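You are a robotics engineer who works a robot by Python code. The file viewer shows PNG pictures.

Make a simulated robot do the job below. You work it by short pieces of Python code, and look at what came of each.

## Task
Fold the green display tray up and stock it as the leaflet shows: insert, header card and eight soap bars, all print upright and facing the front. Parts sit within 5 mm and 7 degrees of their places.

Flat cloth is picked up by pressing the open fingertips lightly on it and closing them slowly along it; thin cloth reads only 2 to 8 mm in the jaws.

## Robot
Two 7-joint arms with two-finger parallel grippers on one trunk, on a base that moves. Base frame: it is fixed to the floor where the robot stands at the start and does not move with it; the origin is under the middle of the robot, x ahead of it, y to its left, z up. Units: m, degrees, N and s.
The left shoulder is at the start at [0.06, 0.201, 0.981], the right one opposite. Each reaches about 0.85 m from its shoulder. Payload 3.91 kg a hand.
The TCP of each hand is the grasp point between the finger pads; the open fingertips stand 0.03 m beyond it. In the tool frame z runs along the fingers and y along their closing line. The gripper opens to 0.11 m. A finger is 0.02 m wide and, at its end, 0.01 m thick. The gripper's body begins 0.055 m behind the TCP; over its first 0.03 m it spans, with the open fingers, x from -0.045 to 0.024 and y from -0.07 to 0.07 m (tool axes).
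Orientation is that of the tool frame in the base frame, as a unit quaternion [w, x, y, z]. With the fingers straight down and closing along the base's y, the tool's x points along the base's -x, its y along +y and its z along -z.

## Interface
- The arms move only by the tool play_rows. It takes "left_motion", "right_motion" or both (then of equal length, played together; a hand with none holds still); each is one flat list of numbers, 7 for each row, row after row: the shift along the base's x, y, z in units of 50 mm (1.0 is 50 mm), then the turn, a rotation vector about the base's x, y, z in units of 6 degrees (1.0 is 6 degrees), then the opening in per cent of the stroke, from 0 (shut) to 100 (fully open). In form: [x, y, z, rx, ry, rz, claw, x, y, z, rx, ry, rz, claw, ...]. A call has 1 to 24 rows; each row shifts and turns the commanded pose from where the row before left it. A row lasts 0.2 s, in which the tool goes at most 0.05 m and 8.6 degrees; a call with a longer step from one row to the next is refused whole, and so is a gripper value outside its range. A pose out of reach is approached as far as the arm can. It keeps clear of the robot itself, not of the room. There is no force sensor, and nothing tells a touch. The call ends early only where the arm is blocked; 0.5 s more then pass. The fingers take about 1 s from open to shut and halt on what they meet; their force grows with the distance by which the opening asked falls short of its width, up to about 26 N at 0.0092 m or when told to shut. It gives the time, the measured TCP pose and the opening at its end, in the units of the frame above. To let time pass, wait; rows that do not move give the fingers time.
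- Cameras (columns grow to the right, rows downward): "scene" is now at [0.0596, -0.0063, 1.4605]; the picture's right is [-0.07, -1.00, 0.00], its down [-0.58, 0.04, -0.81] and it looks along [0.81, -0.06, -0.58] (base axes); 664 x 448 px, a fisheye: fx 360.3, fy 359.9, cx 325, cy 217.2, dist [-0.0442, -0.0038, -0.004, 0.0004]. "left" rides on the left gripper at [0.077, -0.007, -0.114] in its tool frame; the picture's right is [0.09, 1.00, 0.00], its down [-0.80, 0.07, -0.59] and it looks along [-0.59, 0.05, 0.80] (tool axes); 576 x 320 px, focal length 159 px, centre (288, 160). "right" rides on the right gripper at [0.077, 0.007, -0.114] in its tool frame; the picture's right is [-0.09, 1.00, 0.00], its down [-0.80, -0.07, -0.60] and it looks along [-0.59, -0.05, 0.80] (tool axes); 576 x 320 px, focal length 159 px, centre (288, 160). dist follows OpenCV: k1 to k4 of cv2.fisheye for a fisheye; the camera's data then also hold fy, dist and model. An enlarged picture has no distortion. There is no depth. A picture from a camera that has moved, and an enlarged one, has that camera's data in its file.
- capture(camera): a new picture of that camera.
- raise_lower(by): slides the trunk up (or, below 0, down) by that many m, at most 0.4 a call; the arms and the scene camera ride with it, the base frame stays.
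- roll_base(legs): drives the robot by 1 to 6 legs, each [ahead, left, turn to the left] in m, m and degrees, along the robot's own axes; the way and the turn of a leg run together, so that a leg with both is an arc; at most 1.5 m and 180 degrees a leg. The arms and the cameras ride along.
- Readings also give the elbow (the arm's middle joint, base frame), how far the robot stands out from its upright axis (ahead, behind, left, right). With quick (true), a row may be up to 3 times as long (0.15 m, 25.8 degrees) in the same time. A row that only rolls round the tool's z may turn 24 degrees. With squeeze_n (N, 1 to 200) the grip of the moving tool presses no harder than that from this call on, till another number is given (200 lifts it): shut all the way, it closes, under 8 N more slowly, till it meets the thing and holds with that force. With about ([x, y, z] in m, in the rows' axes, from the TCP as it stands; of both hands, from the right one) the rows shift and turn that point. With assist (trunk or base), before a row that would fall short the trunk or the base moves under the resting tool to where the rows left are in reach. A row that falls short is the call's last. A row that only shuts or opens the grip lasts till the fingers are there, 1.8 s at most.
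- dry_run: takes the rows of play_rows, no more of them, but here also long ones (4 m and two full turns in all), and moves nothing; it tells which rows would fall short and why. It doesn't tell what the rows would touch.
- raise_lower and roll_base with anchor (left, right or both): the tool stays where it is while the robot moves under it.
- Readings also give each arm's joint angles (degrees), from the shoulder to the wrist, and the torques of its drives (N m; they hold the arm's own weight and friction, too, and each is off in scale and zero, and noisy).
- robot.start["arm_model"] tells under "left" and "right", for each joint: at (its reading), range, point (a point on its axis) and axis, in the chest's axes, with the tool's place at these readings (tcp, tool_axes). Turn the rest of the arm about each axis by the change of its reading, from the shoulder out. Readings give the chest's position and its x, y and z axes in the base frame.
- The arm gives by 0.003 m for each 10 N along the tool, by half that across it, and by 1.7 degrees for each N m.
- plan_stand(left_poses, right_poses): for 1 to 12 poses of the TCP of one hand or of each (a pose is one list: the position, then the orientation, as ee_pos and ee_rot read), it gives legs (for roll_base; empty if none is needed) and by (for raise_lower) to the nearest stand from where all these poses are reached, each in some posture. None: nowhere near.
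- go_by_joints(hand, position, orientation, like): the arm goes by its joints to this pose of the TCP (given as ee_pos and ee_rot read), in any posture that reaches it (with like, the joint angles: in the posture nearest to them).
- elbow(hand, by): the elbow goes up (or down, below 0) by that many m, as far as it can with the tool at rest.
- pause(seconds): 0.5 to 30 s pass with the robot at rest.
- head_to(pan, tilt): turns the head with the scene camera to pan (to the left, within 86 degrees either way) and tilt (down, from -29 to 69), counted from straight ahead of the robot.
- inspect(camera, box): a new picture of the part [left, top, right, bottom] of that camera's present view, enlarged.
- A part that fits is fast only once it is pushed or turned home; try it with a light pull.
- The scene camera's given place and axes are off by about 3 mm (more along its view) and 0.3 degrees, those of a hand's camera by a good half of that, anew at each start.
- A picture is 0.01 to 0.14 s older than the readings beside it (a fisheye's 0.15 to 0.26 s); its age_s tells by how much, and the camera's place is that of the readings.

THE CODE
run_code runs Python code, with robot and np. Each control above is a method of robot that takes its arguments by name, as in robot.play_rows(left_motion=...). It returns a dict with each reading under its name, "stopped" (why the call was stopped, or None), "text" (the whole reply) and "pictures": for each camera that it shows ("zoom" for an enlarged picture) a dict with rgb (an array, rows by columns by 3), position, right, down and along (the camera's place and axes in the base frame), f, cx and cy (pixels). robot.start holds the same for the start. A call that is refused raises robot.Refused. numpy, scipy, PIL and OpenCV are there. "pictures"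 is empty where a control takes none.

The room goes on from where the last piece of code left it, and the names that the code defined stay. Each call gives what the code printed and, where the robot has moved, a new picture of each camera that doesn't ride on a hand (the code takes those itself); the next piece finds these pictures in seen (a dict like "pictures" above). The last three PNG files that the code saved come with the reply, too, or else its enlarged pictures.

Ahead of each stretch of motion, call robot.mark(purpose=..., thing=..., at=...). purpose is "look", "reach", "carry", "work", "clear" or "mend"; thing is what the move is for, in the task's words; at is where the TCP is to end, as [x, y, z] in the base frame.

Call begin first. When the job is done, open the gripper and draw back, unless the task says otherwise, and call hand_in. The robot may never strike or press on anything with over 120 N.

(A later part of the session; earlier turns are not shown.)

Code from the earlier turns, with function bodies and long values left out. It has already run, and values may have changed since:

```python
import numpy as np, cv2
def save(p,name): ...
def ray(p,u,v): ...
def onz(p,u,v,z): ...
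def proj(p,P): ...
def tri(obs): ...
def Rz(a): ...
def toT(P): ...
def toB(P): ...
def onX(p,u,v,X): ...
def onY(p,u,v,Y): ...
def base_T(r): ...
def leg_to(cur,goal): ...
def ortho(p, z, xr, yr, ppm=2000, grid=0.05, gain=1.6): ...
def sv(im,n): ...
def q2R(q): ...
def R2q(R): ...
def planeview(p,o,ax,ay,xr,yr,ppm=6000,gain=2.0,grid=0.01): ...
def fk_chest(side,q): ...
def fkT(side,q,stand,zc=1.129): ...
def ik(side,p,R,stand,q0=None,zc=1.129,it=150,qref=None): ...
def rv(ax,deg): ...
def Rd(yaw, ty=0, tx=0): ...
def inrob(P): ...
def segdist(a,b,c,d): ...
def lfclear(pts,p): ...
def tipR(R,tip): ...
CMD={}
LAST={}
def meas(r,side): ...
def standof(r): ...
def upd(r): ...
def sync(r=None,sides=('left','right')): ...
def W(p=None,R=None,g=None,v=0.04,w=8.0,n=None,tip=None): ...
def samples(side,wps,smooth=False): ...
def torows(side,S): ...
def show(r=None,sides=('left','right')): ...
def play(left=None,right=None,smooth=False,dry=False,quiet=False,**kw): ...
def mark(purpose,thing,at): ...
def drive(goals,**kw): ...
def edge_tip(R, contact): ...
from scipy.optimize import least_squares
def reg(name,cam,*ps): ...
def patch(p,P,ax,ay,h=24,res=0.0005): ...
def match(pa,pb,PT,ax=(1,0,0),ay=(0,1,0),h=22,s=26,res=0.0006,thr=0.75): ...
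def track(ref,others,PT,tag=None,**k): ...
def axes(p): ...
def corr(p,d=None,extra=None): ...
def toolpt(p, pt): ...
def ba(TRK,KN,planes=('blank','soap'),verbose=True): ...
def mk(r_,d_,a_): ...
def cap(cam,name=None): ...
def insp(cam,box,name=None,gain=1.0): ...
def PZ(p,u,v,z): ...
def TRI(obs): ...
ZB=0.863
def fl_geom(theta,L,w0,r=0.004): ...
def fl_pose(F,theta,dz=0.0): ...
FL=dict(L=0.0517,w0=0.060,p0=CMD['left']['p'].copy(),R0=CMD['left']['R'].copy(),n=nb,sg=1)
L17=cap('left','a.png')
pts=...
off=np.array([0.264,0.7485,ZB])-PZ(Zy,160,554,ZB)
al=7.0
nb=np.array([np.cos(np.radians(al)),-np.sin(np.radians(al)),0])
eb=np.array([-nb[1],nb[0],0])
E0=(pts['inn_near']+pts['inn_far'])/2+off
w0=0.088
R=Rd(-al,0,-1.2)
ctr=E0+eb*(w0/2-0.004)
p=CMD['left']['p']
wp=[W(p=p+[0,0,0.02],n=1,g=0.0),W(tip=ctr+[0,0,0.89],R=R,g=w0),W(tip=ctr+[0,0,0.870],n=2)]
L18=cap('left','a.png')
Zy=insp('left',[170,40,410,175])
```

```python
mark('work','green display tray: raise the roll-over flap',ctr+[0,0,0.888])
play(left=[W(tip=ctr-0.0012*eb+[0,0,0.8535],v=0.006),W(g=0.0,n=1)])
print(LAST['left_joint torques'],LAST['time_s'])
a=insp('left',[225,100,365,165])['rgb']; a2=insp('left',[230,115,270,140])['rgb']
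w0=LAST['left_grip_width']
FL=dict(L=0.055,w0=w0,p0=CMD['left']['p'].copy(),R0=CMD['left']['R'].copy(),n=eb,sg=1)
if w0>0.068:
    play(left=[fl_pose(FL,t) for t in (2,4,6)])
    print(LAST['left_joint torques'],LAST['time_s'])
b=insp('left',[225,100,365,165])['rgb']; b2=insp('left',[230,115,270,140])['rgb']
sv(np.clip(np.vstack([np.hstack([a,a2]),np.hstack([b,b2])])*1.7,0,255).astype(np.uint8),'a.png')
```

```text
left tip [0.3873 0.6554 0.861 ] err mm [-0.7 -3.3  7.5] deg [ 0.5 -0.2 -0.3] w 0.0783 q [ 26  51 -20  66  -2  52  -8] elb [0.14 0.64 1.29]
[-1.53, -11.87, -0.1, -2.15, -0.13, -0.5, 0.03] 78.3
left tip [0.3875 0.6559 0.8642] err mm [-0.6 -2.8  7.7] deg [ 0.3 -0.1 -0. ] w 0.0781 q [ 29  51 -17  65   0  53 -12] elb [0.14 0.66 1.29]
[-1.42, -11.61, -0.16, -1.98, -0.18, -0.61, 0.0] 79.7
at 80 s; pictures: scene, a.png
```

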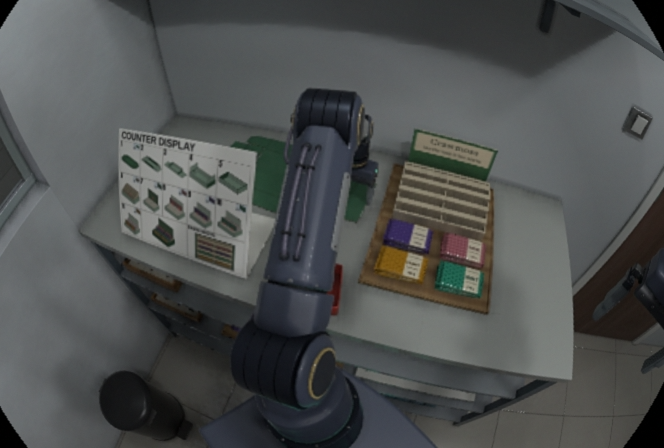

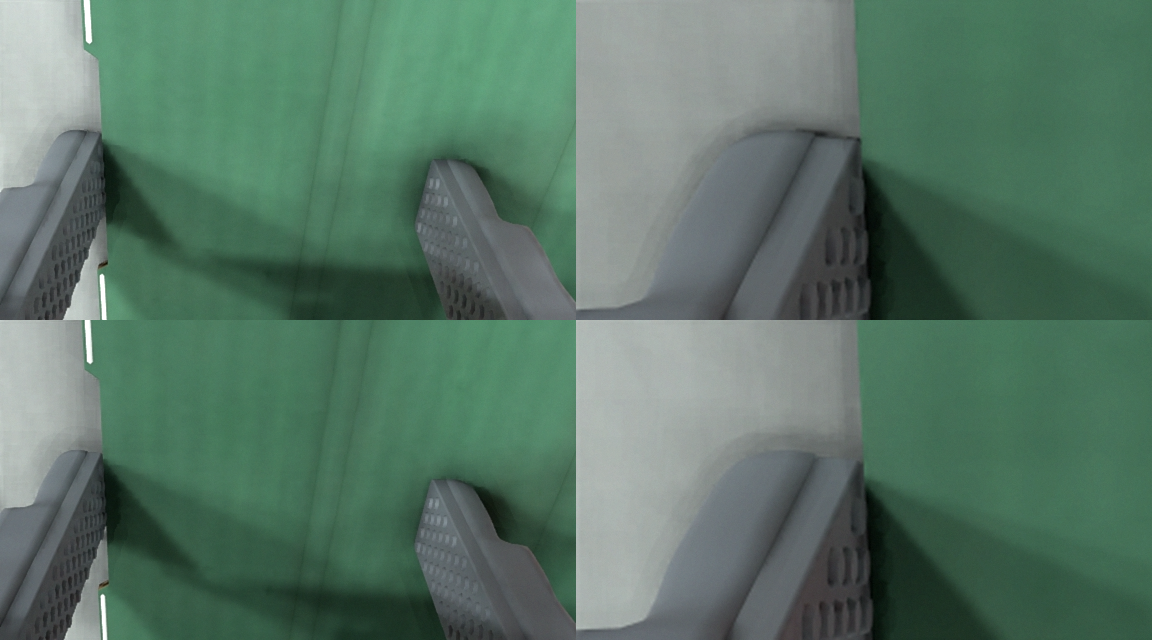

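```python
play(left=[fl_pose(FL,t) for t in np.arange(10,91,5)],dry=True)
play(left=[fl_pose(FL,t) for t in (10,15,20,25,30,35)])
print(LAST['left_joint torques'],LAST['time_s'],fl_geom(35,FL['L'],FL['w0']))
cap('left','a.png'); insp('left',[225,100,365,165],'b.png',1.6);
```

```text
17 rows: every row is in reach
left tip [0.3884 0.6617 0.8792] err mm [-0.2 -1.7  8.6] deg [-0.1 -0.2  0. ] w 0.0729 q [ 43  51  -5  57  12  65 -26] elb [0.13 0.71 1.27]
[-1.01, -10.88, 0.03, -1.9, -0.57, -0.88, -0.08] 83.5 (np.float64(0.07430478357786532), np.float64(21.429095177562953))
at 84 s; pictures: scene, a.png, b.png
```

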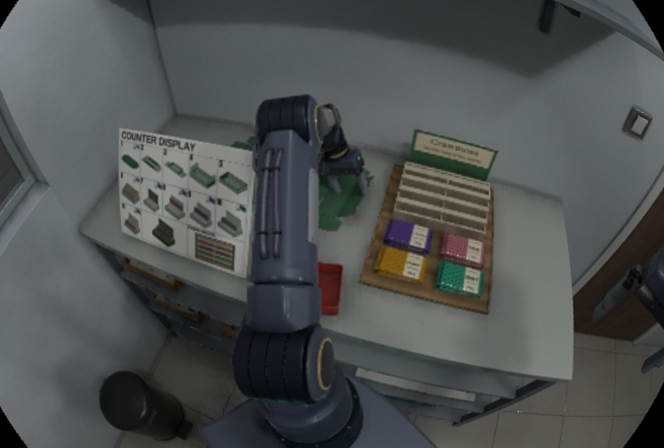

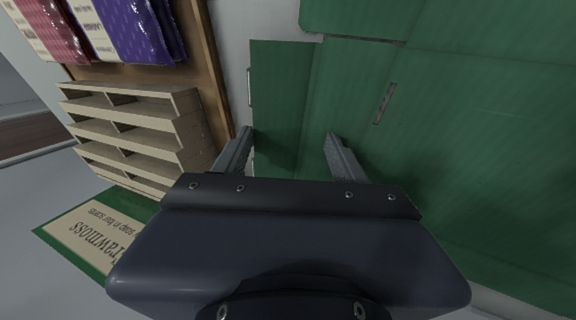

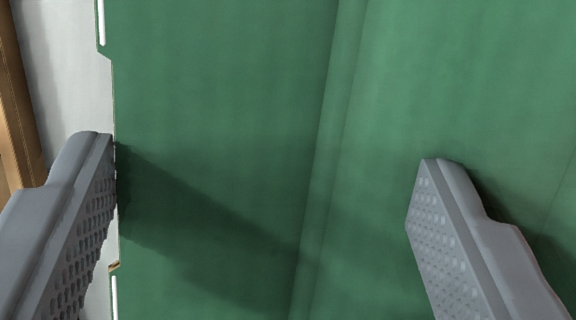

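```python
def sim(side,S,every=1,extra=None):
    stand,zc=standof(LAST); q=np.array(LAST[side+'_joint angles'])
    for i,(p,R,g) in enumerate(S):
        q,e,ea,pts=ik(side,p,R,stand,q,zc)
        if i%every==0 or i==len(S)-1: print(i,np.round(q).astype(int),round(e,3),'elb',np.round(pts[3],2),'wr',np.round(pts[5],2),'lf',round(lfclear(pts,p),3))
    return q
LF=[(np.array([0.065,0.83,0.863]),np.array([0.217,0.833,1.125])),(np.array([0.217,0.833,1.125]),np.array([0.22,1.28,1.125]))]
sim('left',[fl_pose(FL,t) for t in np.arange(35,91,5)],1);
```

```text
0 [ 43  53  -5  56  12  64 -26] 0.0 elb [0.14 0.72 1.26] wr [0.4  0.75 1.09] lf 0.123
1 [ 46  53  -4  54  14  67 -27] 0.0 elb [0.14 0.73 1.25] wr [0.4  0.76 1.09] lf 0.112
2 [ 48  54  -2  52  16  70 -29] 0.0 elb [0.14 0.73 1.24] wr [0.4  0.78 1.08] lf 0.101
3 [ 50  56  -1  50  17  73 -30] 0.0 elb [0.14 0.74 1.24] wr [0.4  0.79 1.08] lf 0.09
4 [ 52  57   1  47  19  76 -32] 0.0 elb [0.14 0.75 1.23] wr [0.41 0.8  1.07] lf 0.078
5 [ 53  59   2  45  21  79 -32] 0.0 elb [0.14 0.76 1.21] wr [0.41 0.82 1.06] lf 0.067
6 [ 55  61   3  41  22  82 -33] 0.0 elb [0.14 0.76 1.2 ] wr [0.41 0.83 1.06] lf 0.055
7 [ 56  63   5  38  24  86 -34] 0.0 elb [0.14 0.77 1.19] wr [0.41 0.84 1.05] lf 0.045
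8 [ 58  66   6  34  25  89 -34] 0.0 elb [0.14 0.77 1.17] wr [0.41 0.85 1.04] lf 0.035
9 [ 59  68   7  29  27  93 -34] 0.0 elb [0.14 0.78 1.15] wr [0.41 0.87 1.03] lf 0.031
10 [ 60  72   9  23  28  98 -33] 0.0 elb [0.14 0.78 1.13] wr [0.41 0.88 1.02] lf 0.029
11 [ 61  77  10  15  30 103 -31] 0.0 elb [0.14 0.78 1.1 ] wr [0.42 0.89 1.  ] lf 0.032
at 84 s; pictures: none, as the robot has not moved
```

```python
play(left=[fl_pose(FL,t) for t in (40,45,50,55,60)])
print(LAST['left_joint torques'],LAST['time_s'],fl_geom(60,FL['L'],FL['w0']))
cap('left','a.png')
p=CMD['left']['p']; wnow=LAST['left_grip_width']
mark('reach','green display tray: raised roll-over flap',ctr+[0,0,0.96])
play(left=[W(p=p+[0,-0.001,0.006],g=min(wnow+0.012,0.11),n=2),W(p=p+[0,-0.02,0.035],R=Rd(-al,0,22),n=3),W(tip=ctr-0.025*eb+[0,0,0.935],R=Rd(-al,0,0),g=0.06)])
L19=cap('left','b.png'); Zy=insp('left',[200,40,380,170],'c.png',1.6)
```

```text
left tip [0.3898 0.6752 0.884 ] err mm [0.1 2.6 4.3] deg [ 0.1 -0.2 -0. ] w 0.0491 q [ 54  58   2  46  21  78 -33] elb [0.14 0.76 1.22]
[-4.04, -14.8, 1.72, -2.56, 0.18, 0.22, 0.01] 87.3 (np.float64(0.06709601361282387), np.float64(37.99328244745213))
left tip [0.3828 0.6367 0.9361] err mm [-2.3  2.   1.1] deg [-0.1 -0.3  0.2] w 0.0608 q [ 23  43 -18  68  -5  59  -5] elb [0.11 0.64 1.33]
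at 89 s; pictures: scene, a.png, b.png, c.png
```

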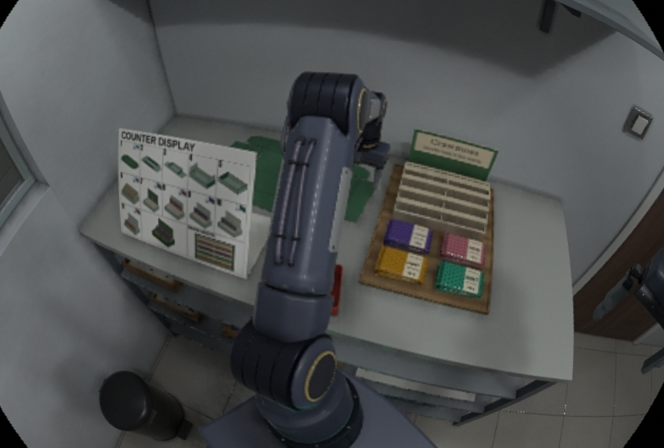

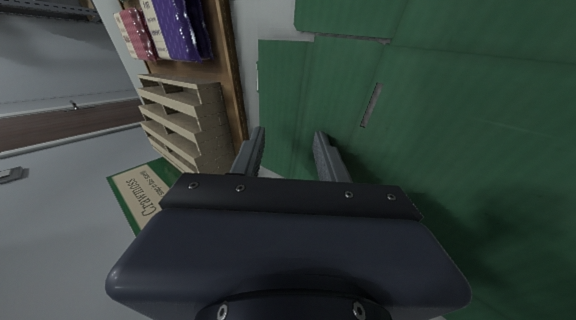

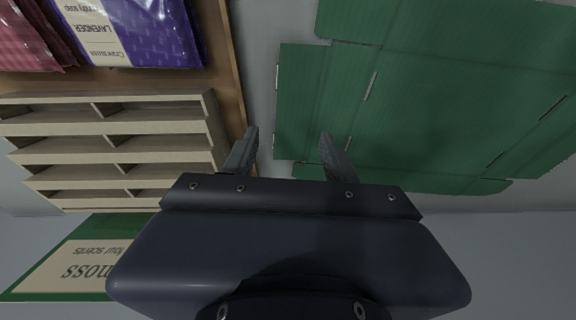

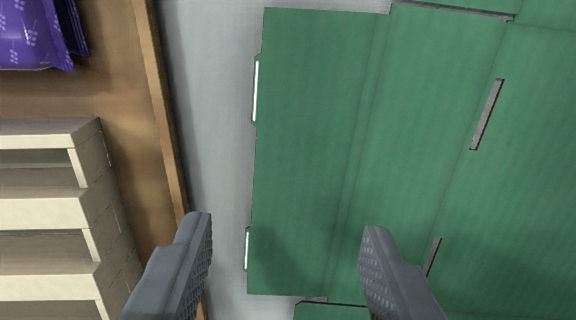

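```python
Zs1=insp('scene',[330,150,390,230],'a.png',1.6)
hn=PZ(Zy,390,14,ZB); hf=PZ(Zy,327,298,ZB); print('roll crease ends',hn,hf,np.linalg.norm(hf-hn))
nb2=(hf-hn)/np.linalg.norm(hf-hn); print(np.degrees(np.arctan2(-nb2[1],nb2[0])))
for z in (0.863,0.868,0.873,0.878,0.883):
    a=PZ(Zy,264,8,z); b=PZ(Zy,247,294,z); print(z,a,b,round(np.linalg.norm(a-b),4),round(np.linalg.norm(a-hn),4),round((a-hn)@nb2,4),round((hf-b)@nb2,4))
print(PZ(L18,245,41,ZB),PZ(L18,318,44,ZB))
```

```text
roll crease ends [0.3081 0.685  0.863 ] [0.4655 0.663  0.863 ] 0.15896694524740257
7.962448910705181
0.863 [0.3043 0.6292 0.863 ] [0.4606 0.6084 0.863 ] 0.1577 0.0559 0.004 -0.0027
0.868 [0.3042 0.6294 0.868 ] [0.4569 0.6091 0.868 ] 0.154 0.0559 0.0039 0.001
0.873 [0.3042 0.6297 0.873 ] [0.4532 0.6098 0.873 ] 0.1503 0.0563 0.0038 0.0048
0.878 [0.3042 0.6299 0.878 ] [0.4495 0.6105 0.878 ] 0.1466 0.0572 0.0038 0.0085
0.883 [0.3041 0.6301 0.883 ] [0.4459 0.6112 0.883 ] 0.143 0.0586 0.0037 0.0123
[0.3061 0.6303 0.863 ] [0.3098 0.6858 0.863 ]
at 89 s; pictures: a.png
```

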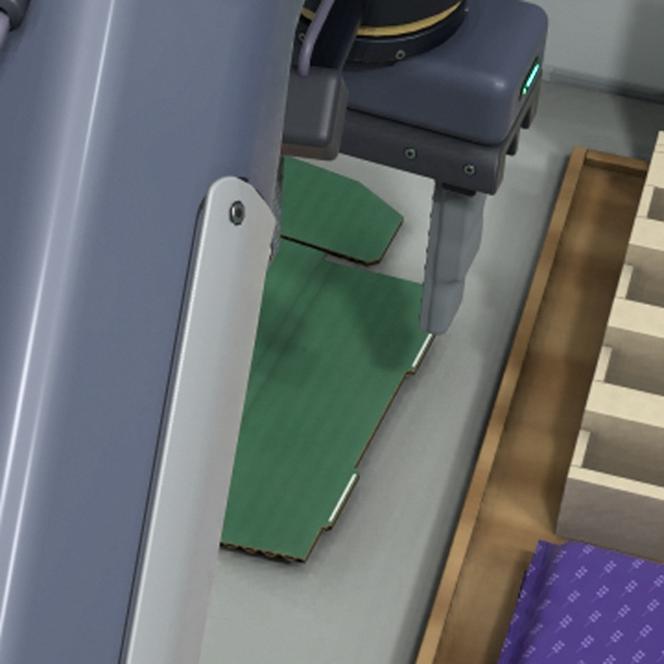

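```python
print(TRI([(Zy,264,8),(Zs1,306,558)]))
al=7.6; nb=np.array([np.cos(np.radians(al)),-np.sin(np.radians(al)),0]); eb=np.array([-nb[1],nb[0],0])
E0=np.array([0.2635,0.748,0])+0.032*eb
w0=0.092
R=Rd(90-al,0,1.4)
ctr=E0+nb*(w0/2-0.004)
mark('reach','green display tray: near long wall',ctr+[0,0,0.89])
wp=[W(tip=ctr+[0,0,0.89],R=R,g=w0),W(tip=ctr+[0,0,0.870],n=2)]
play(left=wp,dry=True)
play(left=wp)
L20=cap('left','a.png'); Zy=insp('left',[170,40,410,175])
sv(ortho(corr(Zy),ZB,(0.23,0.39),(0.70,0.86),ppm=3500,gain=2,grid=0.01),'b.png')
print(LAST['left_joint torques'],LAST['time_s'])
```

```text
(array([0.3044, 0.6286, 0.8681]), array([0.0009, 0.0009]))
14 rows: every row is in reach
left tip [0.3079 0.7765 0.869 ] err mm [-1.4  2.4 -1. ] deg [ 0.   0.1 -0.1] w 0.0918 q [ 28  42 -36  84  18  44  52] elb [0.11 0.67 1.33]
[-3.82, -14.04, 0.05, -3.26, 0.19, -0.18, -0.05] 92.7
at 93 s; pictures: scene, a.png, b.png
```

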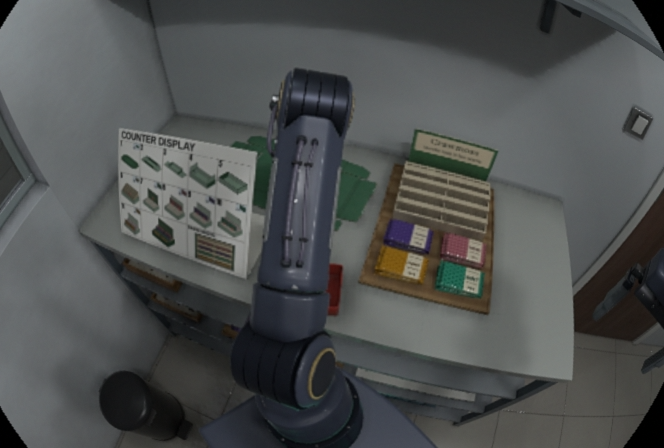

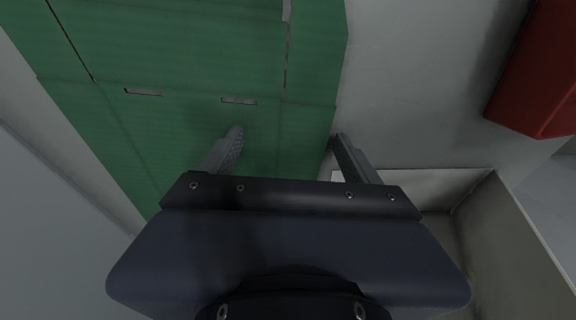

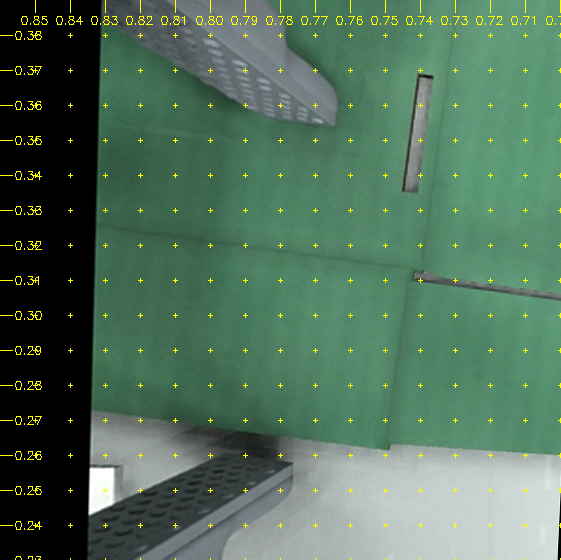

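```python
mark('work','green display tray: fold the near long wall up',ctr+[0.02,0,0.905])
play(left=[W(tip=ctr+0.002*nb+[0,0,0.8532],v=0.006),W(g=0.0,n=1)],squeeze_n=12)
print(LAST['left_joint torques'],LAST['time_s'])
w0=LAST['left_grip_width']
FL=dict(L=0.0517,w0=w0-0.0005,p0=CMD['left']['p'].copy(),R0=CMD['left']['R'].copy(),n=nb,sg=-1)
a=insp('left',[210,100,360,170])['rgb']
ths=(4,10,18,27,36,44,51,57)
r=play(left=[fl_pose(FL,t) for t in ths],dry=True)
if w0>0.066 and 'every row' in r['text']:
    play(left=[fl_pose(FL,t) for t in ths])
    print(LAST['left_joint torques'],LAST['time_s'],fl_geom(57,FL['L'],FL['w0']))
b=insp('left',[210,100,360,170])['rgb']
sv(np.clip(np.hstack([a,b])*1.7,0,255).astype(np.uint8),'a.png'); cap('left','b.png');
```

```text
left tip [0.3067 0.7755 0.8623] err mm [-4.7  1.5  9.1] deg [ 0.1 -0.2  0. ] w 0.0854 q [ 29  43 -36  83  19  42  51] elb [0.12 0.67 1.32]
[-3.63, -8.13, 1.55, -2.58, 0.66, -1.41, 0.03] 98.5
8 rows: every row is in reach
left tip [0.3217 0.7741 0.8794] err mm [-1.6  1.8  2.6] deg [-0.  -0.3 -0. ] w 0.0463 q [ 34  65 -40  38  10  95  64] elb [0.17 0.66 1.2 ]
[-2.65, -15.22, -0.15, -2.3, -0.07, 0.05, -0.08] 100.8 (np.float64(0.07334892893995368), np.float64(31.051946765258503))
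at 101 s; pictures: scene, a.png, b.png
```

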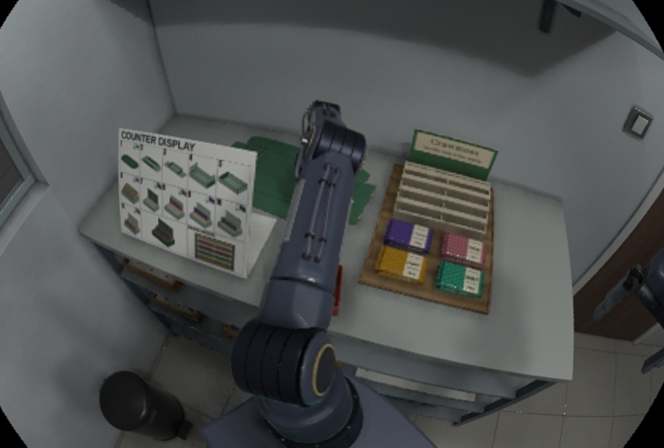

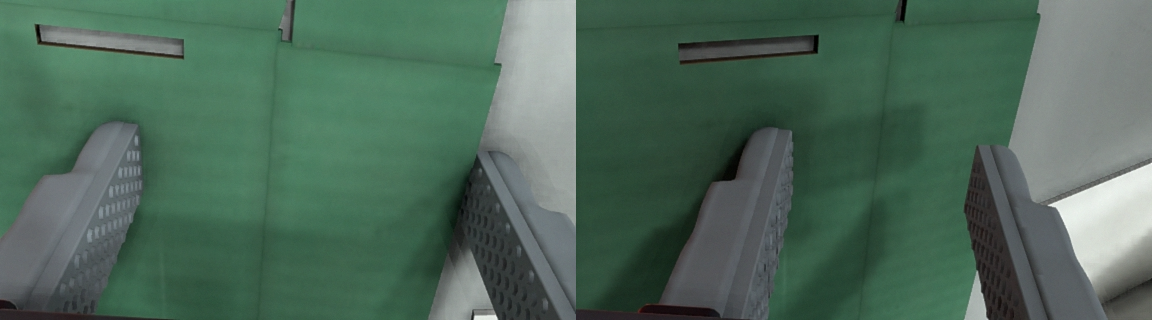

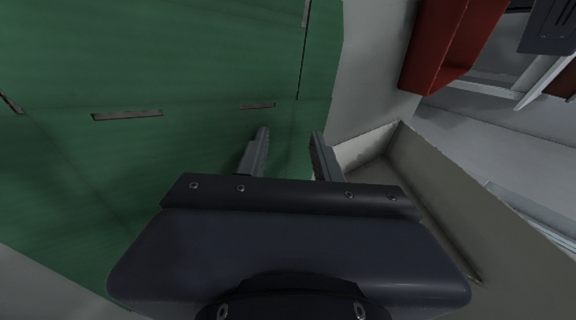

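```python
L21=cap('left'); Zy=insp('left',[230,0,400,125],'a.png',1.7)
sv(ortho(corr(Zy),ZB,(0.23,0.39),(0.63,0.80),ppm=3500,gain=2,grid=0.01),'b.png')
Zs1=insp('scene',[240,170,310,240],'c.png',1.7)
```

```text
at 102 s; pictures: a.png, b.png, c.png
```

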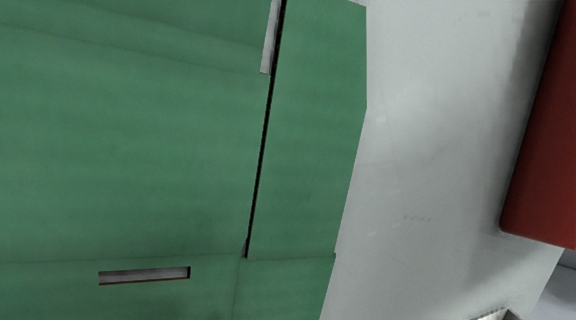

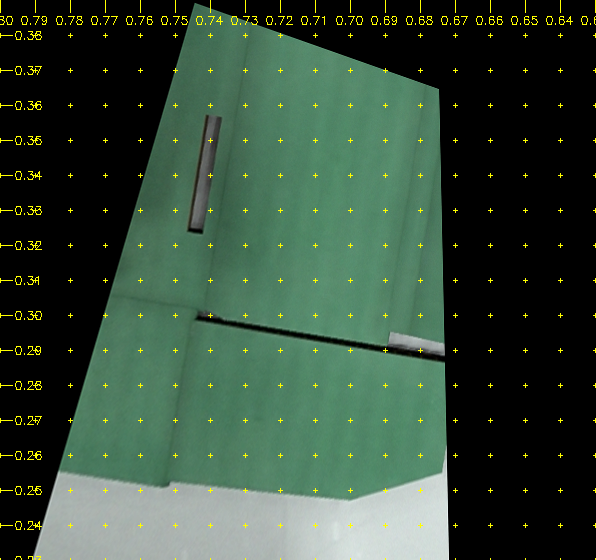

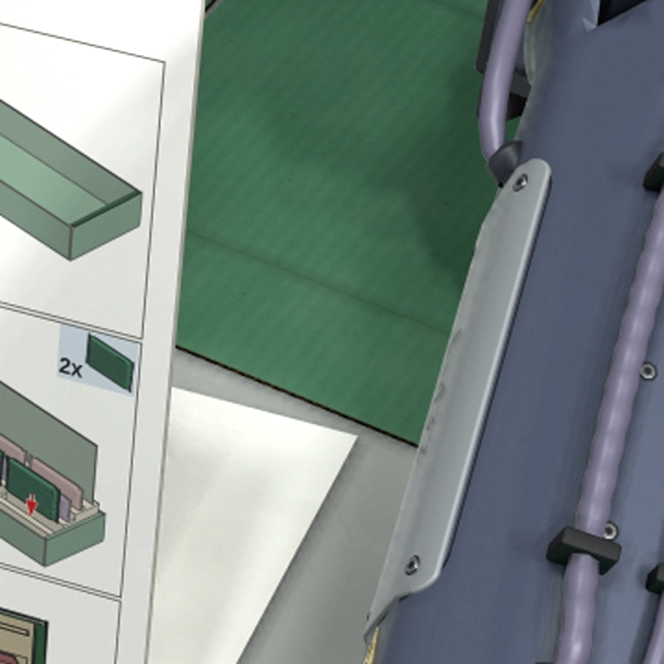

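```python
al=9.8; nb=np.array([np.cos(np.radians(al)),-np.sin(np.radians(al)),0]); eb=np.array([-nb[1],nb[0],0])
E0=np.array([0.3655,0.6194,0])
w0=0.104
R=Rd(180-al,0,1.2)     # tool +y = -e : outer finger is +y
ctr=E0+eb*(w0/2-0.005)
mark('mend','green display tray: roll-over flap, to get a hold on the blank',ctr+[0,0,0.89])
p=CMD['left']['p']
wp=[W(p=p+[0,0,0.015],n=1),W(tip=ctr+[0,0,0.895],R=R,g=w0),W(tip=ctr+[0,0,0.878],n=2)]
play(left=wp,dry=True)
play(left=wp)
L22=cap('left','a.png'); Zy=insp('left',[170,20,410,175])
sv(ortho(corr(Zy),0.868,(0.30,0.46),(0.57,0.75),ppm=3500,gain=2,grid=0.01),'b.png')
print(LAST['left_joint torques'],LAST['time_s'])
F=dict(L=0.055,w0=0.098,p0=np.r_[ctr[:2],0.8835],R0=R,n=eb,sg=-1)
sim('left',[fl_pose(F,t) for t in np.arange(0,86,5)],2);
```

```text
15 rows: every row is in reach
left tip [0.3718 0.666  0.8783] err mm [-1.5  0.1  0.3] deg [0.4 0.4 0.2] w 0.1042 q [ 10  56 -54  71  32  56 148] elb [0.13 0.56 1.29]
[-5.48, -15.52, -1.29, -2.99, 0.11, -0.15, -0.06] 105.9
0 [ 12  59 -52  69  33  54 147] 0.0 elb [0.14 0.56 1.27] wr [0.37 0.66 1.09] lf 0.22
2 [ 15  58 -49  68  35  57 144] 0.0 elb [0.14 0.58 1.27] wr [0.38 0.68 1.09] lf 0.203
4 [ 19  57 -47  66  37  61 141] 0.0 elb [0.15 0.6  1.27] wr [0.38 0.71 1.1 ] lf 0.186
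6 [ 23  56 -44  63  39  65 139] 0.0 elb [0.15 0.62 1.27] wr [0.38 0.73 1.1 ] lf 0.169
8 [ 27  56 -42  60  41  70 137] 0.0 elb [0.15 0.64 1.26] wr [0.39 0.75 1.09] lf 0.152
10 [ 32  57 -39  57  44  75 136] 0.0 elb [0.15 0.66 1.25] wr [0.39 0.77 1.09] lf 0.136
12 [ 36  58 -37  52  46  80 135] 0.0 elb [0.16 0.67 1.24] wr [0.4  0.8  1.08] lf 0.119
14 [ 40  60 -34  48  48  85 134] 0.0 elb [0.16 0.69 1.22] wr [0.4  0.82 1.07] lf 0.102
16 [ 44  62 -32  42  50  90 135] 0.0 elb [0.16 0.71 1.2 ] wr [0.4  0.84 1.06] lf 0.084
17 [ 46  64 -31  39  51  93 135] 0.0 elb [0.16 0.72 1.19] wr [0.41 0.85 1.05] lf 0.075
at 106 s; pictures: scene, a.png, b.png
```

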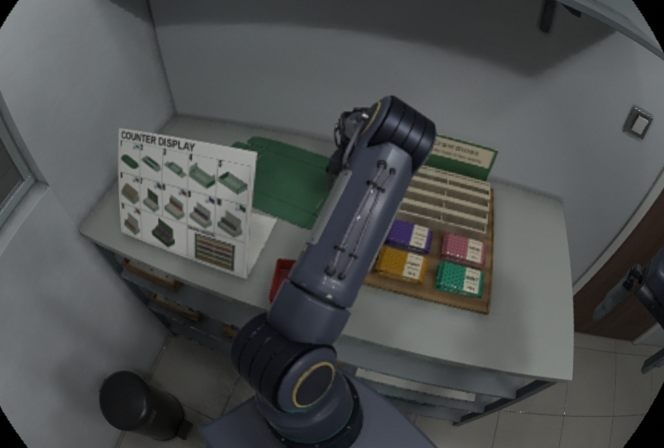

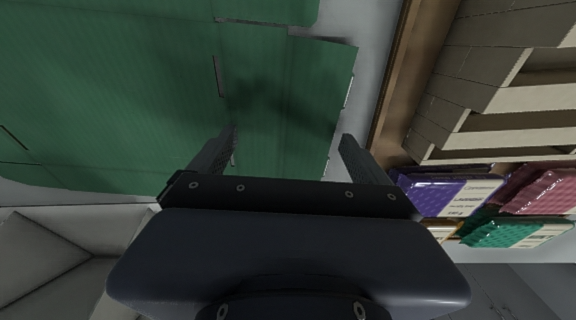

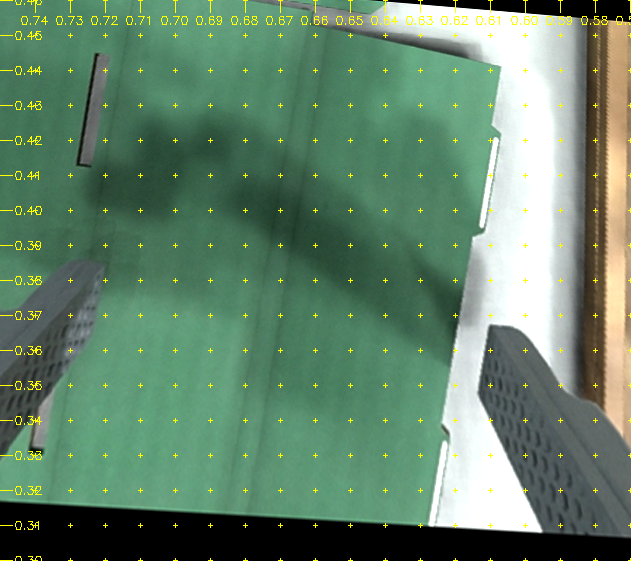

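```python
mark('work','green display tray: raise the roll-over flap',ctr+[0,0.02,0.91])
play(left=[W(tip=ctr+0.0025*eb+[0,0,0.8538],v=0.008),W(g=0.0,n=1)],squeeze_n=10)
print(LAST['left_joint torques'],LAST['time_s'])
w0=LAST['left_grip_width']
FL=dict(L=0.055,w0=w0-0.001,p0=CMD['left']['p'].copy(),R0=CMD['left']['R'].copy(),n=eb,sg=-1)
a=insp('left',[210,100,360,170])['rgb']
ths=(5,13,22,31,40,48,55,62,68,74)
if w0>0.08:
    play(left=[fl_pose(FL,t,-0.001*t/74) for t in ths])
    print(LAST['left_joint torques'],LAST['time_s'],fl_geom(74,FL['L'],FL['w0']))
b=insp('left',[210,100,360,170])['rgb']
sv(np.clip(np.hstack([a,b])*1.7,0,255).astype(np.uint8),'a.png'); cap('left','b.png');
```

```text
left tip [0.3732 0.6664 0.8609] err mm [-0.6 -1.9  7.1] deg [ 0.4  0.2 -0.2] w 0.0953 q [ 11  58 -53  70  33  54 147] elb [0.14 0.55 1.27]
[-1.36, -10.54, -1.15, -1.54, -0.09, -1.19, 0.03] 112.0
left tip [0.3768 0.6907 0.8879] err mm [-0.5  2.3  6.3] deg [ 0.4 -0.  -0.1] w 0.0618 q [ 43  61 -32  44  49  89 134] elb [0.16 0.7  1.22]
[-4.07, -10.51, 1.08, -1.65, 0.07, -0.51, -0.12] 114.6 (np.float64(0.07322914345895565), np.float64(39.307877123774446))
at 115 s; pictures: scene, a.png, b.png
```

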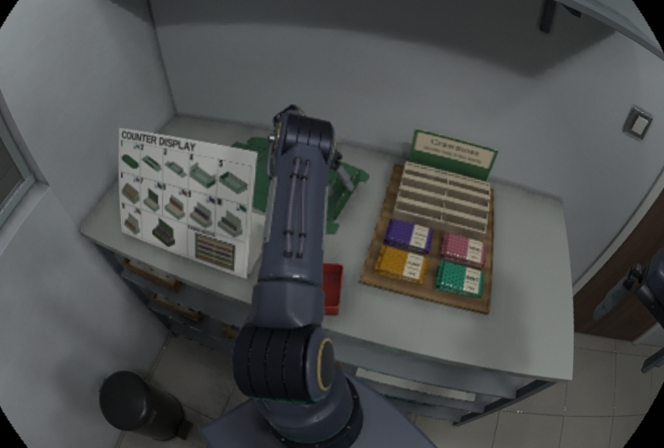

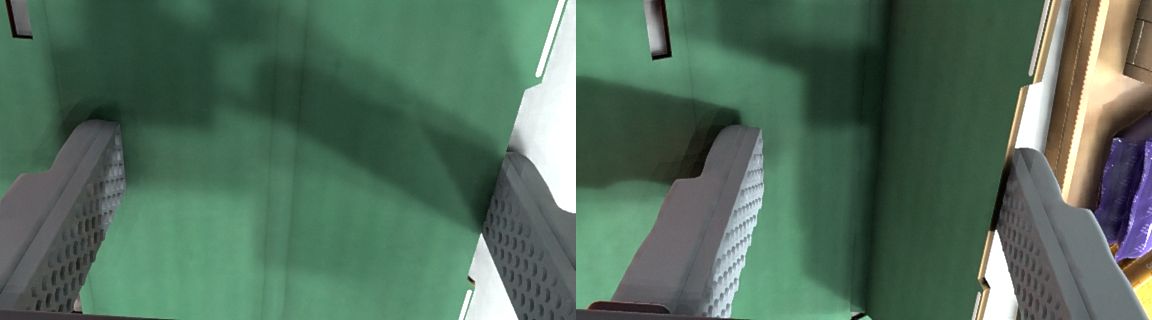

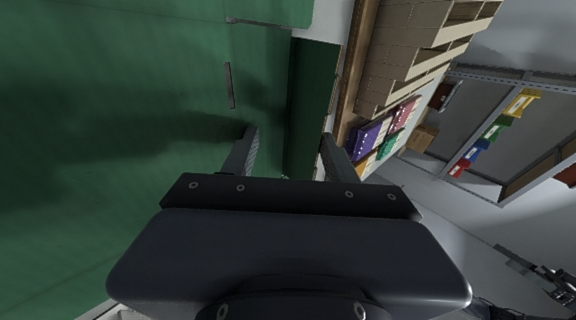

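```python
a=cap('left')['rgb']
p=CMD['left']['p']
mark('reach','green display tray: raised roll-over flap',ctr+[0,-0.02,0.93])
play(left=[W(p=p+[0,-0.002,0.006],g=0.074,n=2),W(p=p+[-0.002,-0.025,0.028],R=Rd(180-al,0,-18),n=3),W(tip=E0+0.008*eb+[0,0,0.935],R=Rd(180-al,0,15),g=0.05)])
L23=cap('left'); sv(np.hstack([a,L23['rgb']]),'a.png'); Zy=insp('left',[200,30,380,170],'b.png',1.6)
Zs1=insp('scene',[300,150,390,240],'c.png',1.6)
```

```text
left tip [0.3647 0.6284 0.9354] err mm [-2.2  1.   0.4] deg [ 0.2 -0.1  0.4] w 0.0506 q [ -7  58 -64  75  22  56 162] elb [0.09 0.49 1.32]
at 117 s; pictures: scene, a.png, b.png, c.png
```

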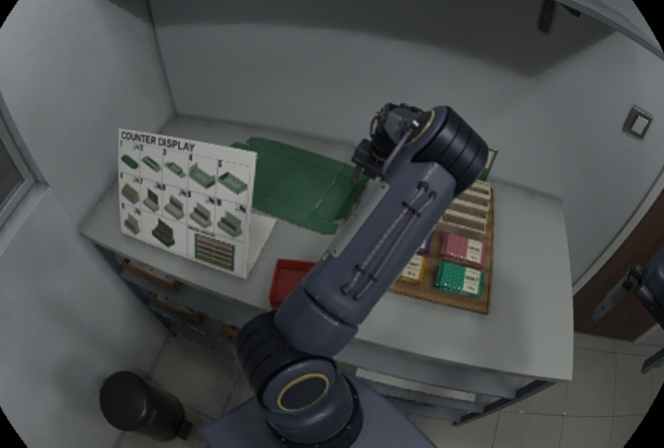

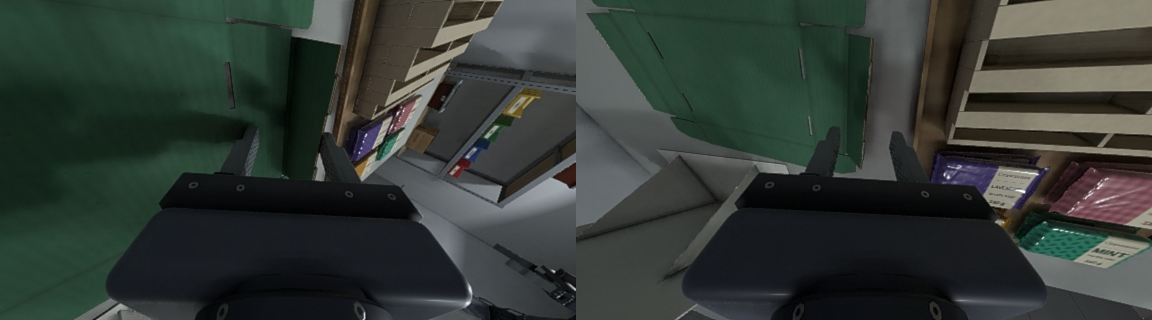

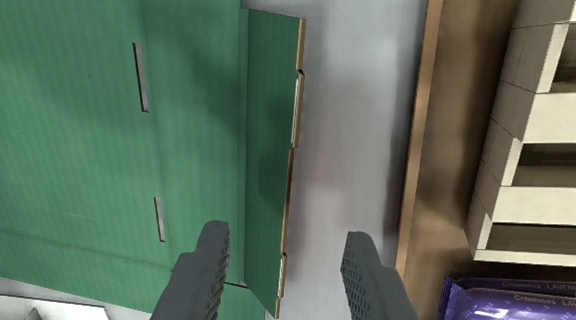

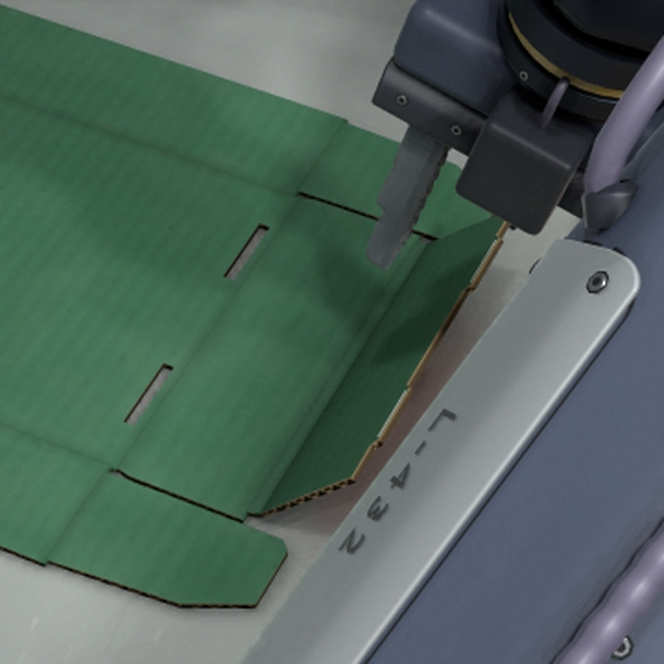

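```python
DM=dict(a=0.1323,b=0.0832,H=0.0517,Lo=0.053,Ls=0.0055,Li=0.0515,Le=0.077)
def blank_pts(P):
    # P: x,y,al (deg), z, angles: wn,wf (walls), e??, oR,sR,iR,oL,sL,iL ; returns named points (table frame) on the inside faces
    g=lambda k:np.radians(P.get(k,0.0)); D=DM; a,b=D['a'],D['b']; out={}; polys={}
    polys['base']=[(a,b,0),(a,-b,0),(-a,-b,0),(-a,b,0)]
    for sv_,wn in ((-1,'n'),(1,'f')):
        t=g('w'+wn); d=np.array([0,sv_*np.cos(t),np.sin(t)]); nrm=np.array([0,-sv_*np.sin(t),np.cos(t)])
        c=lambda u,h: np.array([u,sv_*b,0])+h*d
        polys['w'+wn]=[c(a-.002,0),c(a-.002,D['H']),c(-a+.002,D['H']),c(-a+.002,0)]
        for su,en in((1,'L'),(-1,'R')):
            te=g('e'+wn+en); de=np.array([su,0,0])*np.cos(te)+nrm*np.sin(te); u0=su*(a-.002)
            polys['e'+wn+en]=[c(u0,.002),c(u0,.002)+de*D['Le'],c(u0,.034)+de*D['Le'],c(u0,.046)+de*0.053,c(u0,.0505)]
    for su,en in((1,'L'),(-1,'R')):
        o=np.array([su*a,0,0.]); t=0
        for k,Lk,w0,w1 in(('o','Lo',.0835,.0835),('s','Ls',.080,.080),('i','Li',.080,.0765)):
            t+=g(k+en); d=np.array([su*np.cos(t),0,np.sin(t)]); o2=o+d*D[Lk]; V=np.array([0,1.,0])
            polys[k+en]=[o-w0*V,o2-w1*V,o2+w1*V,o+w0*V]; o=o2
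        for sv_,wn in ((-1,'n'),(1,'f')):
            polys['slot'+wn+en]=[(su*(a-.002),sv_*.0265,0),(su*(a-.0062),sv_*.0265,0),(su*(a-.0062),sv_*.0595,0),(su*(a-.002),sv_*.0595,0)]
    al=np.radians(P['al']); M=np.array([[np.sin(al),np.cos(al),0],[np.cos(al),-np.sin(al),0],[0,0,1]]).T
    return {k:np.array(v,float)@M.T+[P['x'],P['y'],P.get('z',ZB)] for k,v in polys.items()}
def overlay(p,P,name,gain=1.6,keys=None):
    im=np.ascontiguousarray(np.clip(p['rgb']*float(gain),0,255).astype(np.uint8)); q=corr(p)
    for k,v in blank_pts(P).items():
        if keys and k not in keys: continue
        V=np.vstack([v,v[:1]]); V=np.vstack([np.linspace(V[i],V[i+1],8) for i in range(len(v))])
        ok=((toB(V)-q['position'])@q['along'])>0.02; uv=proj(q,toB(V))
        for i in range(len(V)-1):
            if ok[i] and ok[i+1] and np.abs(uv[i:i+2]).max()<5000: cv2.line(im,tuple(np.round(uv[i]*16).astype(int)),tuple(np.round(uv[i+1]*16).astype(int)),(255,60,255),1,cv2.LINE_AA,4)
    if name: sv(im,name)
    return im
def fitblank(P,free,obs):
    def res(x):
        Q=dict(P); Q.update(dict(zip(free,x))); B=blank_pts(Q); r=[]
        for p,k,i,u,v in obs:
            o,d=ray(corr(p),u,v); r+=list(np.cross(toB(B[k][i])-o,d)*1000*(0.5 if p['cam']=='scene' else 1))
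        return np.array(r)
    s=least_squares(res,[P.get(k,0.0) for k in free],x_scale=[0.001 if k in 'xyz' else 1 for k in free]); Q=dict(P); Q.update(dict(zip(free,[float(v) for v in s.x])))
    print({k:round(Q[k],4) for k in free},'res mm',np.round(np.linalg.norm(s.fun.reshape(-1,3),axis=1),1)); return Q
PB=dict(x=0.41,y=0.86,al=9.8,sR=25,iR=25)
PB=fitblank(PB,['x','y','al','iR'],[(Zy,'iR',1,275,316),(Zy,'iR',2,302,18),(Zy,'slotfR',2,133,43),(Zy,'slotfR',1,142,111),(Zy,'slotnR',2,160,241),(Zs1,'iR',1,352,480),(Zs1,'slotnR',2,124,421),(Zs1,'slotfR',2,260,226),(L23,'slotfL',2,74,33)])
overlay(Zy,PB,'a.png'); overlay(Zs1,PB,'b.png'); overlay(L23,PB,'c.png');
```

```text
{'x': 0.4056, 'y': 0.8622, 'al': 8.9056, 'iR': 18.1316} res mm [2.  0.2 0.6 0.1 0.9 1.1 1.  0.7 1.2]
at 117 s; pictures: a.png, b.png, c.png
```

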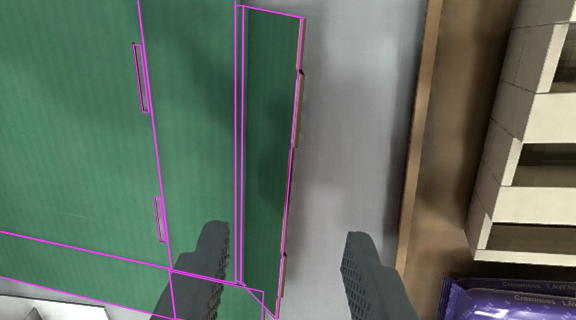

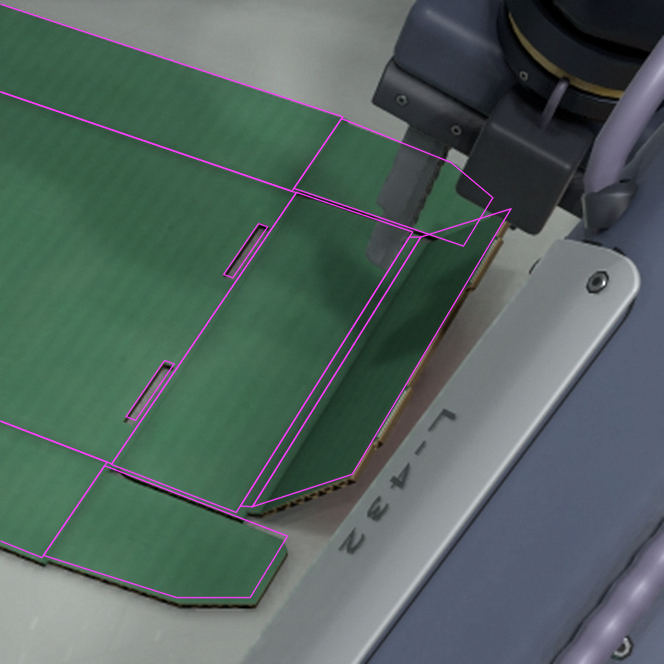

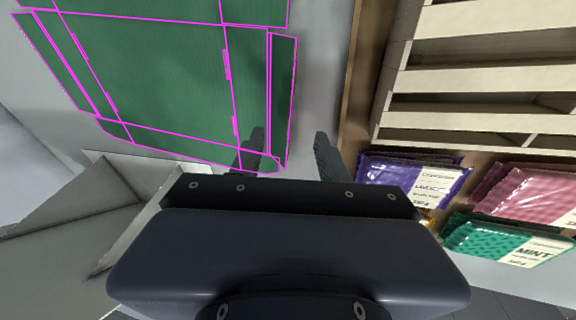

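```python
def axes_b(al): 
    n=np.array([np.cos(np.radians(al)),-np.sin(np.radians(al)),0]); return n,np.array([-n[1],n[0],0])
al=PB['al']; nb,eb=axes_b(al)
Bp=blank_pts(PB); Hh=(Bp['iR'][0]+Bp['iR'][3])/2+0.0015*(-eb); print('hinge',Hh)
def Rc(al,pitch): return Rd(180-al,0,pitch)
pg=20
tipg=Hh-0.019*Rc(al,pg)[:,2]
wpsA=[W(tip=tipg,R=Rc(al,pg),g=0.07)]
wpsB=[W(tip=tipg+[-0.005,-0.01,0.06],R=Rc(al,45)),W(tip=(0.33,0.62,1.06),R=Rc(al+5,62)),W(tip=(0.27,0.56,1.19),R=Rc(al+16,75)),W(tip=(0.12,0.44,1.19),R=Rc(65,78)),W(tip=(0.06,0.36,1.15),R=Rc(124,78))]
S=samples('left',wpsA+wpsB)
sim('left',S,3)
play(left=S,dry=True);
```

```text
hinge [0.3759 0.6728 0.8653]
0 [ -4  61 -64  74  22  53 162] 0.0 elb [0.11 0.49 1.29] wr [0.36 0.58 1.13] lf 0.283
3 [-10  71 -73  74  19  51 170] 0.0 elb [0.09 0.44 1.25] wr [0.35 0.54 1.11] lf 0.293
6 [-21  85 -92  77  24  57 170] 0.0 elb [0.05 0.36 1.2 ] wr [0.33 0.47 1.13] lf 0.279
9 [ -33   88 -100   83   16   60  170] 0.0 elb [-0.02  0.33  1.2 ] wr [0.28 0.42 1.17] lf 0.266
12 [ -48   90 -107   92    9   58  165] 0.0 elb [-0.1   0.3   1.21] wr [0.2  0.37 1.23] lf 0.293
15 [ -69   94 -108  107    7   49  159] 0.0 elb [-0.23  0.31  1.22] wr [0.08 0.34 1.25] lf 0.343
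18 [ -93   96 -104  120    8   40  155] 0.0 elb [-0.36  0.36  1.21] wr [-0.05  0.34  1.24] lf 0.406
21 [-110   93  -99  132   10   25  150] 0.0 elb [-0.42  0.44  1.22] wr [-0.12  0.38  1.23] lf 0.444
24 [-119   81  -95  143    9    1  144] 0.0 elb [-0.44  0.5   1.28] wr [-0.14  0.44  1.21] lf 0.466
27 [-120   66  -93  150    0  -27  138] 0.024 elb [-0.4   0.54  1.35] wr [-0.13  0.48  1.21] lf 0.48
28 rows: left hand would fall short: row 9, 10, 11, 12, 13, 14 (row 9: the arm would meet the other arm; short by 0.029 m and 6.0 degrees; the last pose is in reach with the trunk moved by -0.05 m; with assist the robot looks for a place from which the rows are in reach)
at 117 s; pictures: scene
```

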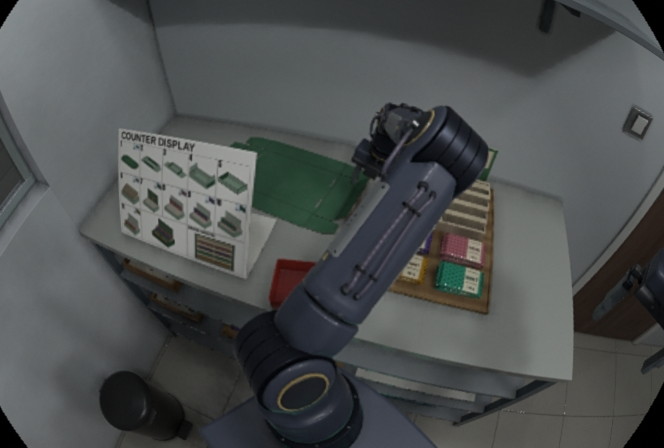

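```python
def Rc(al,pitch): return Rd(-al,0,-pitch)
pre=Hh+[0,-0.012,0.072]
wp0=[W(tip=(0.366,0.635,0.94),R=Rd(110,0,5),g=0.07),W(tip=(0.368,0.645,0.94),R=Rd(50,0,-5)),W(tip=pre,R=Rc(al,15))]
wpsA=[W(tip=tipg,R=Rc(al,pg),g=0.07)]
wpsB=[W(tip=tipg+[-0.005,-0.0,0.06],R=Rc(al,45)),W(tip=(0.35,0.66,1.06),R=Rc(al,62)),W(tip=(0.32,0.66,1.19),R=Rc(al+6,75))]
S=samples('left',wp0+wpsA+wpsB)
q=sim('left',S,4)
play(left=S,dry=True)
stand=np.array([-0.44,0,0.]); 
p,R,_,_=fkT('left',q,stand); print(p,-R[:,2])
CM0=dict(CMD['left']); CMD['left']=dict(p=p,R=R,g=0)
for p_,R_,g_ in samples('left',[W(tip=(0.05,0.3,1.17),R=Rc(40,75)),W(tip=(-0.02,0.08,1.02),R=Rc(90,72)),W(tip=(-0.04,0.078,0.88),R=Rc(90,50))])[1::3]:
    q,e,ea,pts=ik('left',p_,R_,stand,q); print(np.round(q).astype(int),round(e,3),np.round(pts[3],2),np.round(pts[5],2))
CMD['left']=CM0
```

```text
0 [ -6  56 -62  76  21  54 154] 0.0 elb [0.09 0.5  1.32] wr [0.35 0.57 1.16] lf 0.281
4 [ -1  48 -52  78  16  50 124] 0.0 elb [0.09 0.55 1.34] wr [0.34 0.6  1.17] lf 0.259
8 [  8  43 -41  76  12  52  94] 0.0 elb [0.1  0.59 1.35] wr [0.35 0.63 1.17] lf 0.242
12 [ 13  44 -34  71   6  59  68] 0.0 elb [0.11 0.61 1.34] wr [0.37 0.63 1.17] lf 0.241
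16 [ 16  45 -28  67  -2  64  43] 0.0 elb [0.11 0.61 1.33] wr [0.38 0.63 1.17] lf 0.245
20 [ 16  45 -26  69 -12  61  21] 0.0 elb [0.11 0.61 1.33] wr [0.38 0.61 1.17] lf 0.253
24 [ 15  47 -25  73 -21  53   7] 0.0 elb [0.12 0.61 1.32] wr [0.36 0.59 1.13] lf 0.254
28 [  1  55 -38  75 -33  56  23] 0.0 elb [0.11 0.53 1.31] wr [0.35 0.52 1.11] lf 0.285
32 [-16  54 -51  78 -44  72  29] 0.0 elb [0.06 0.47 1.34] wr [0.32 0.46 1.17] lf 0.243
36 [-32  45 -60  86 -58  77  26] 0.0 elb [-0.01  0.48  1.4 ] wr [0.26 0.44 1.25] lf 0.234
37 rows: every row is in reach
[0.0036 0.4719 1.1983] [ 0.3182 -0.912   0.2588]
[-44  41 -61  99 -66  70  31] 0.0 [-0.22  0.14  1.42] [0.03 0.23 1.25]
[-58  37 -60 113 -79  62  39] 0.0 [-0.27  0.13  1.44] [-0.04  0.16  1.24]
[-68  33 -59 123 -95  54  46] 0.0 [-0.31  0.14  1.45] [-0.1   0.13  1.23]
[ -71   37  -50  138 -116   52   71] 0.0 [-0.32  0.11  1.45] [-0.18  0.1   1.17]
[ -69   50  -36  146 -135   61   95] 0.0 [-0.29  0.05  1.42] [-0.23  0.08  1.11]
[ -61   62  -27  144 -144   61  104] 0.0 [-0.24  0.01  1.37] [-0.24  0.08  1.06]
at 117 s; pictures: scene
```

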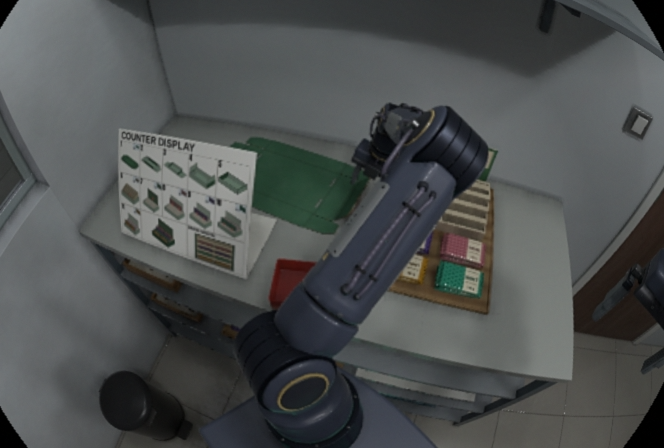

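```python
mark('reach','green display tray: raised roll-over flap',tipg-0.03*Rc(al,pg)[:,2])
c=CMD['left']; sgn=1 if (c['R']@rv([0,0,1],20))[:2,1]@np.array([-np.sin(np.radians(150)),np.cos(np.radians(150))])>0.95 else -1
S=[(c['p'],c['R']@rv([0,0,1],sgn*22.5*i),0.07) for i in range(1,9)]
CM0=dict(c); CMD['left']=dict(p=S[-1][0],R=S[-1][1],g=0.07)
S+=samples('left',[W(tip=tipg+[-0.002,-0.012,0.03],R=Rc(al,pg),v=0.02),W(tip=tipg+[0,-0.002,0],v=0.012)]); CMD['left']=CM0
print(sgn); play(left=S,dry=True)
play(left=S,squeeze_n=200)
cap('left','a.png')
play(left=[W(g=0.0,n=1)])
L24=cap('left','b.png')
```

```text
1
13 rows: every row is in reach
left tip [0.3736 0.6645 0.8852] err mm [-1.3  0.2  2. ] deg [-0.1  0.   0.1] w 0.0698 q [ 14  50 -27  74 -23  49  11] elb [0.13 0.59 1.31]
left tip [0.3733 0.6664 0.8887] err mm [-1.7  1.7  5.4] deg [ 0.5 -0.3  0.1] w 0.002 q [ 14  50 -27  74 -23  50  11] elb [0.12 0.59 1.31]
at 121 s; pictures: scene, a.png, b.png
```

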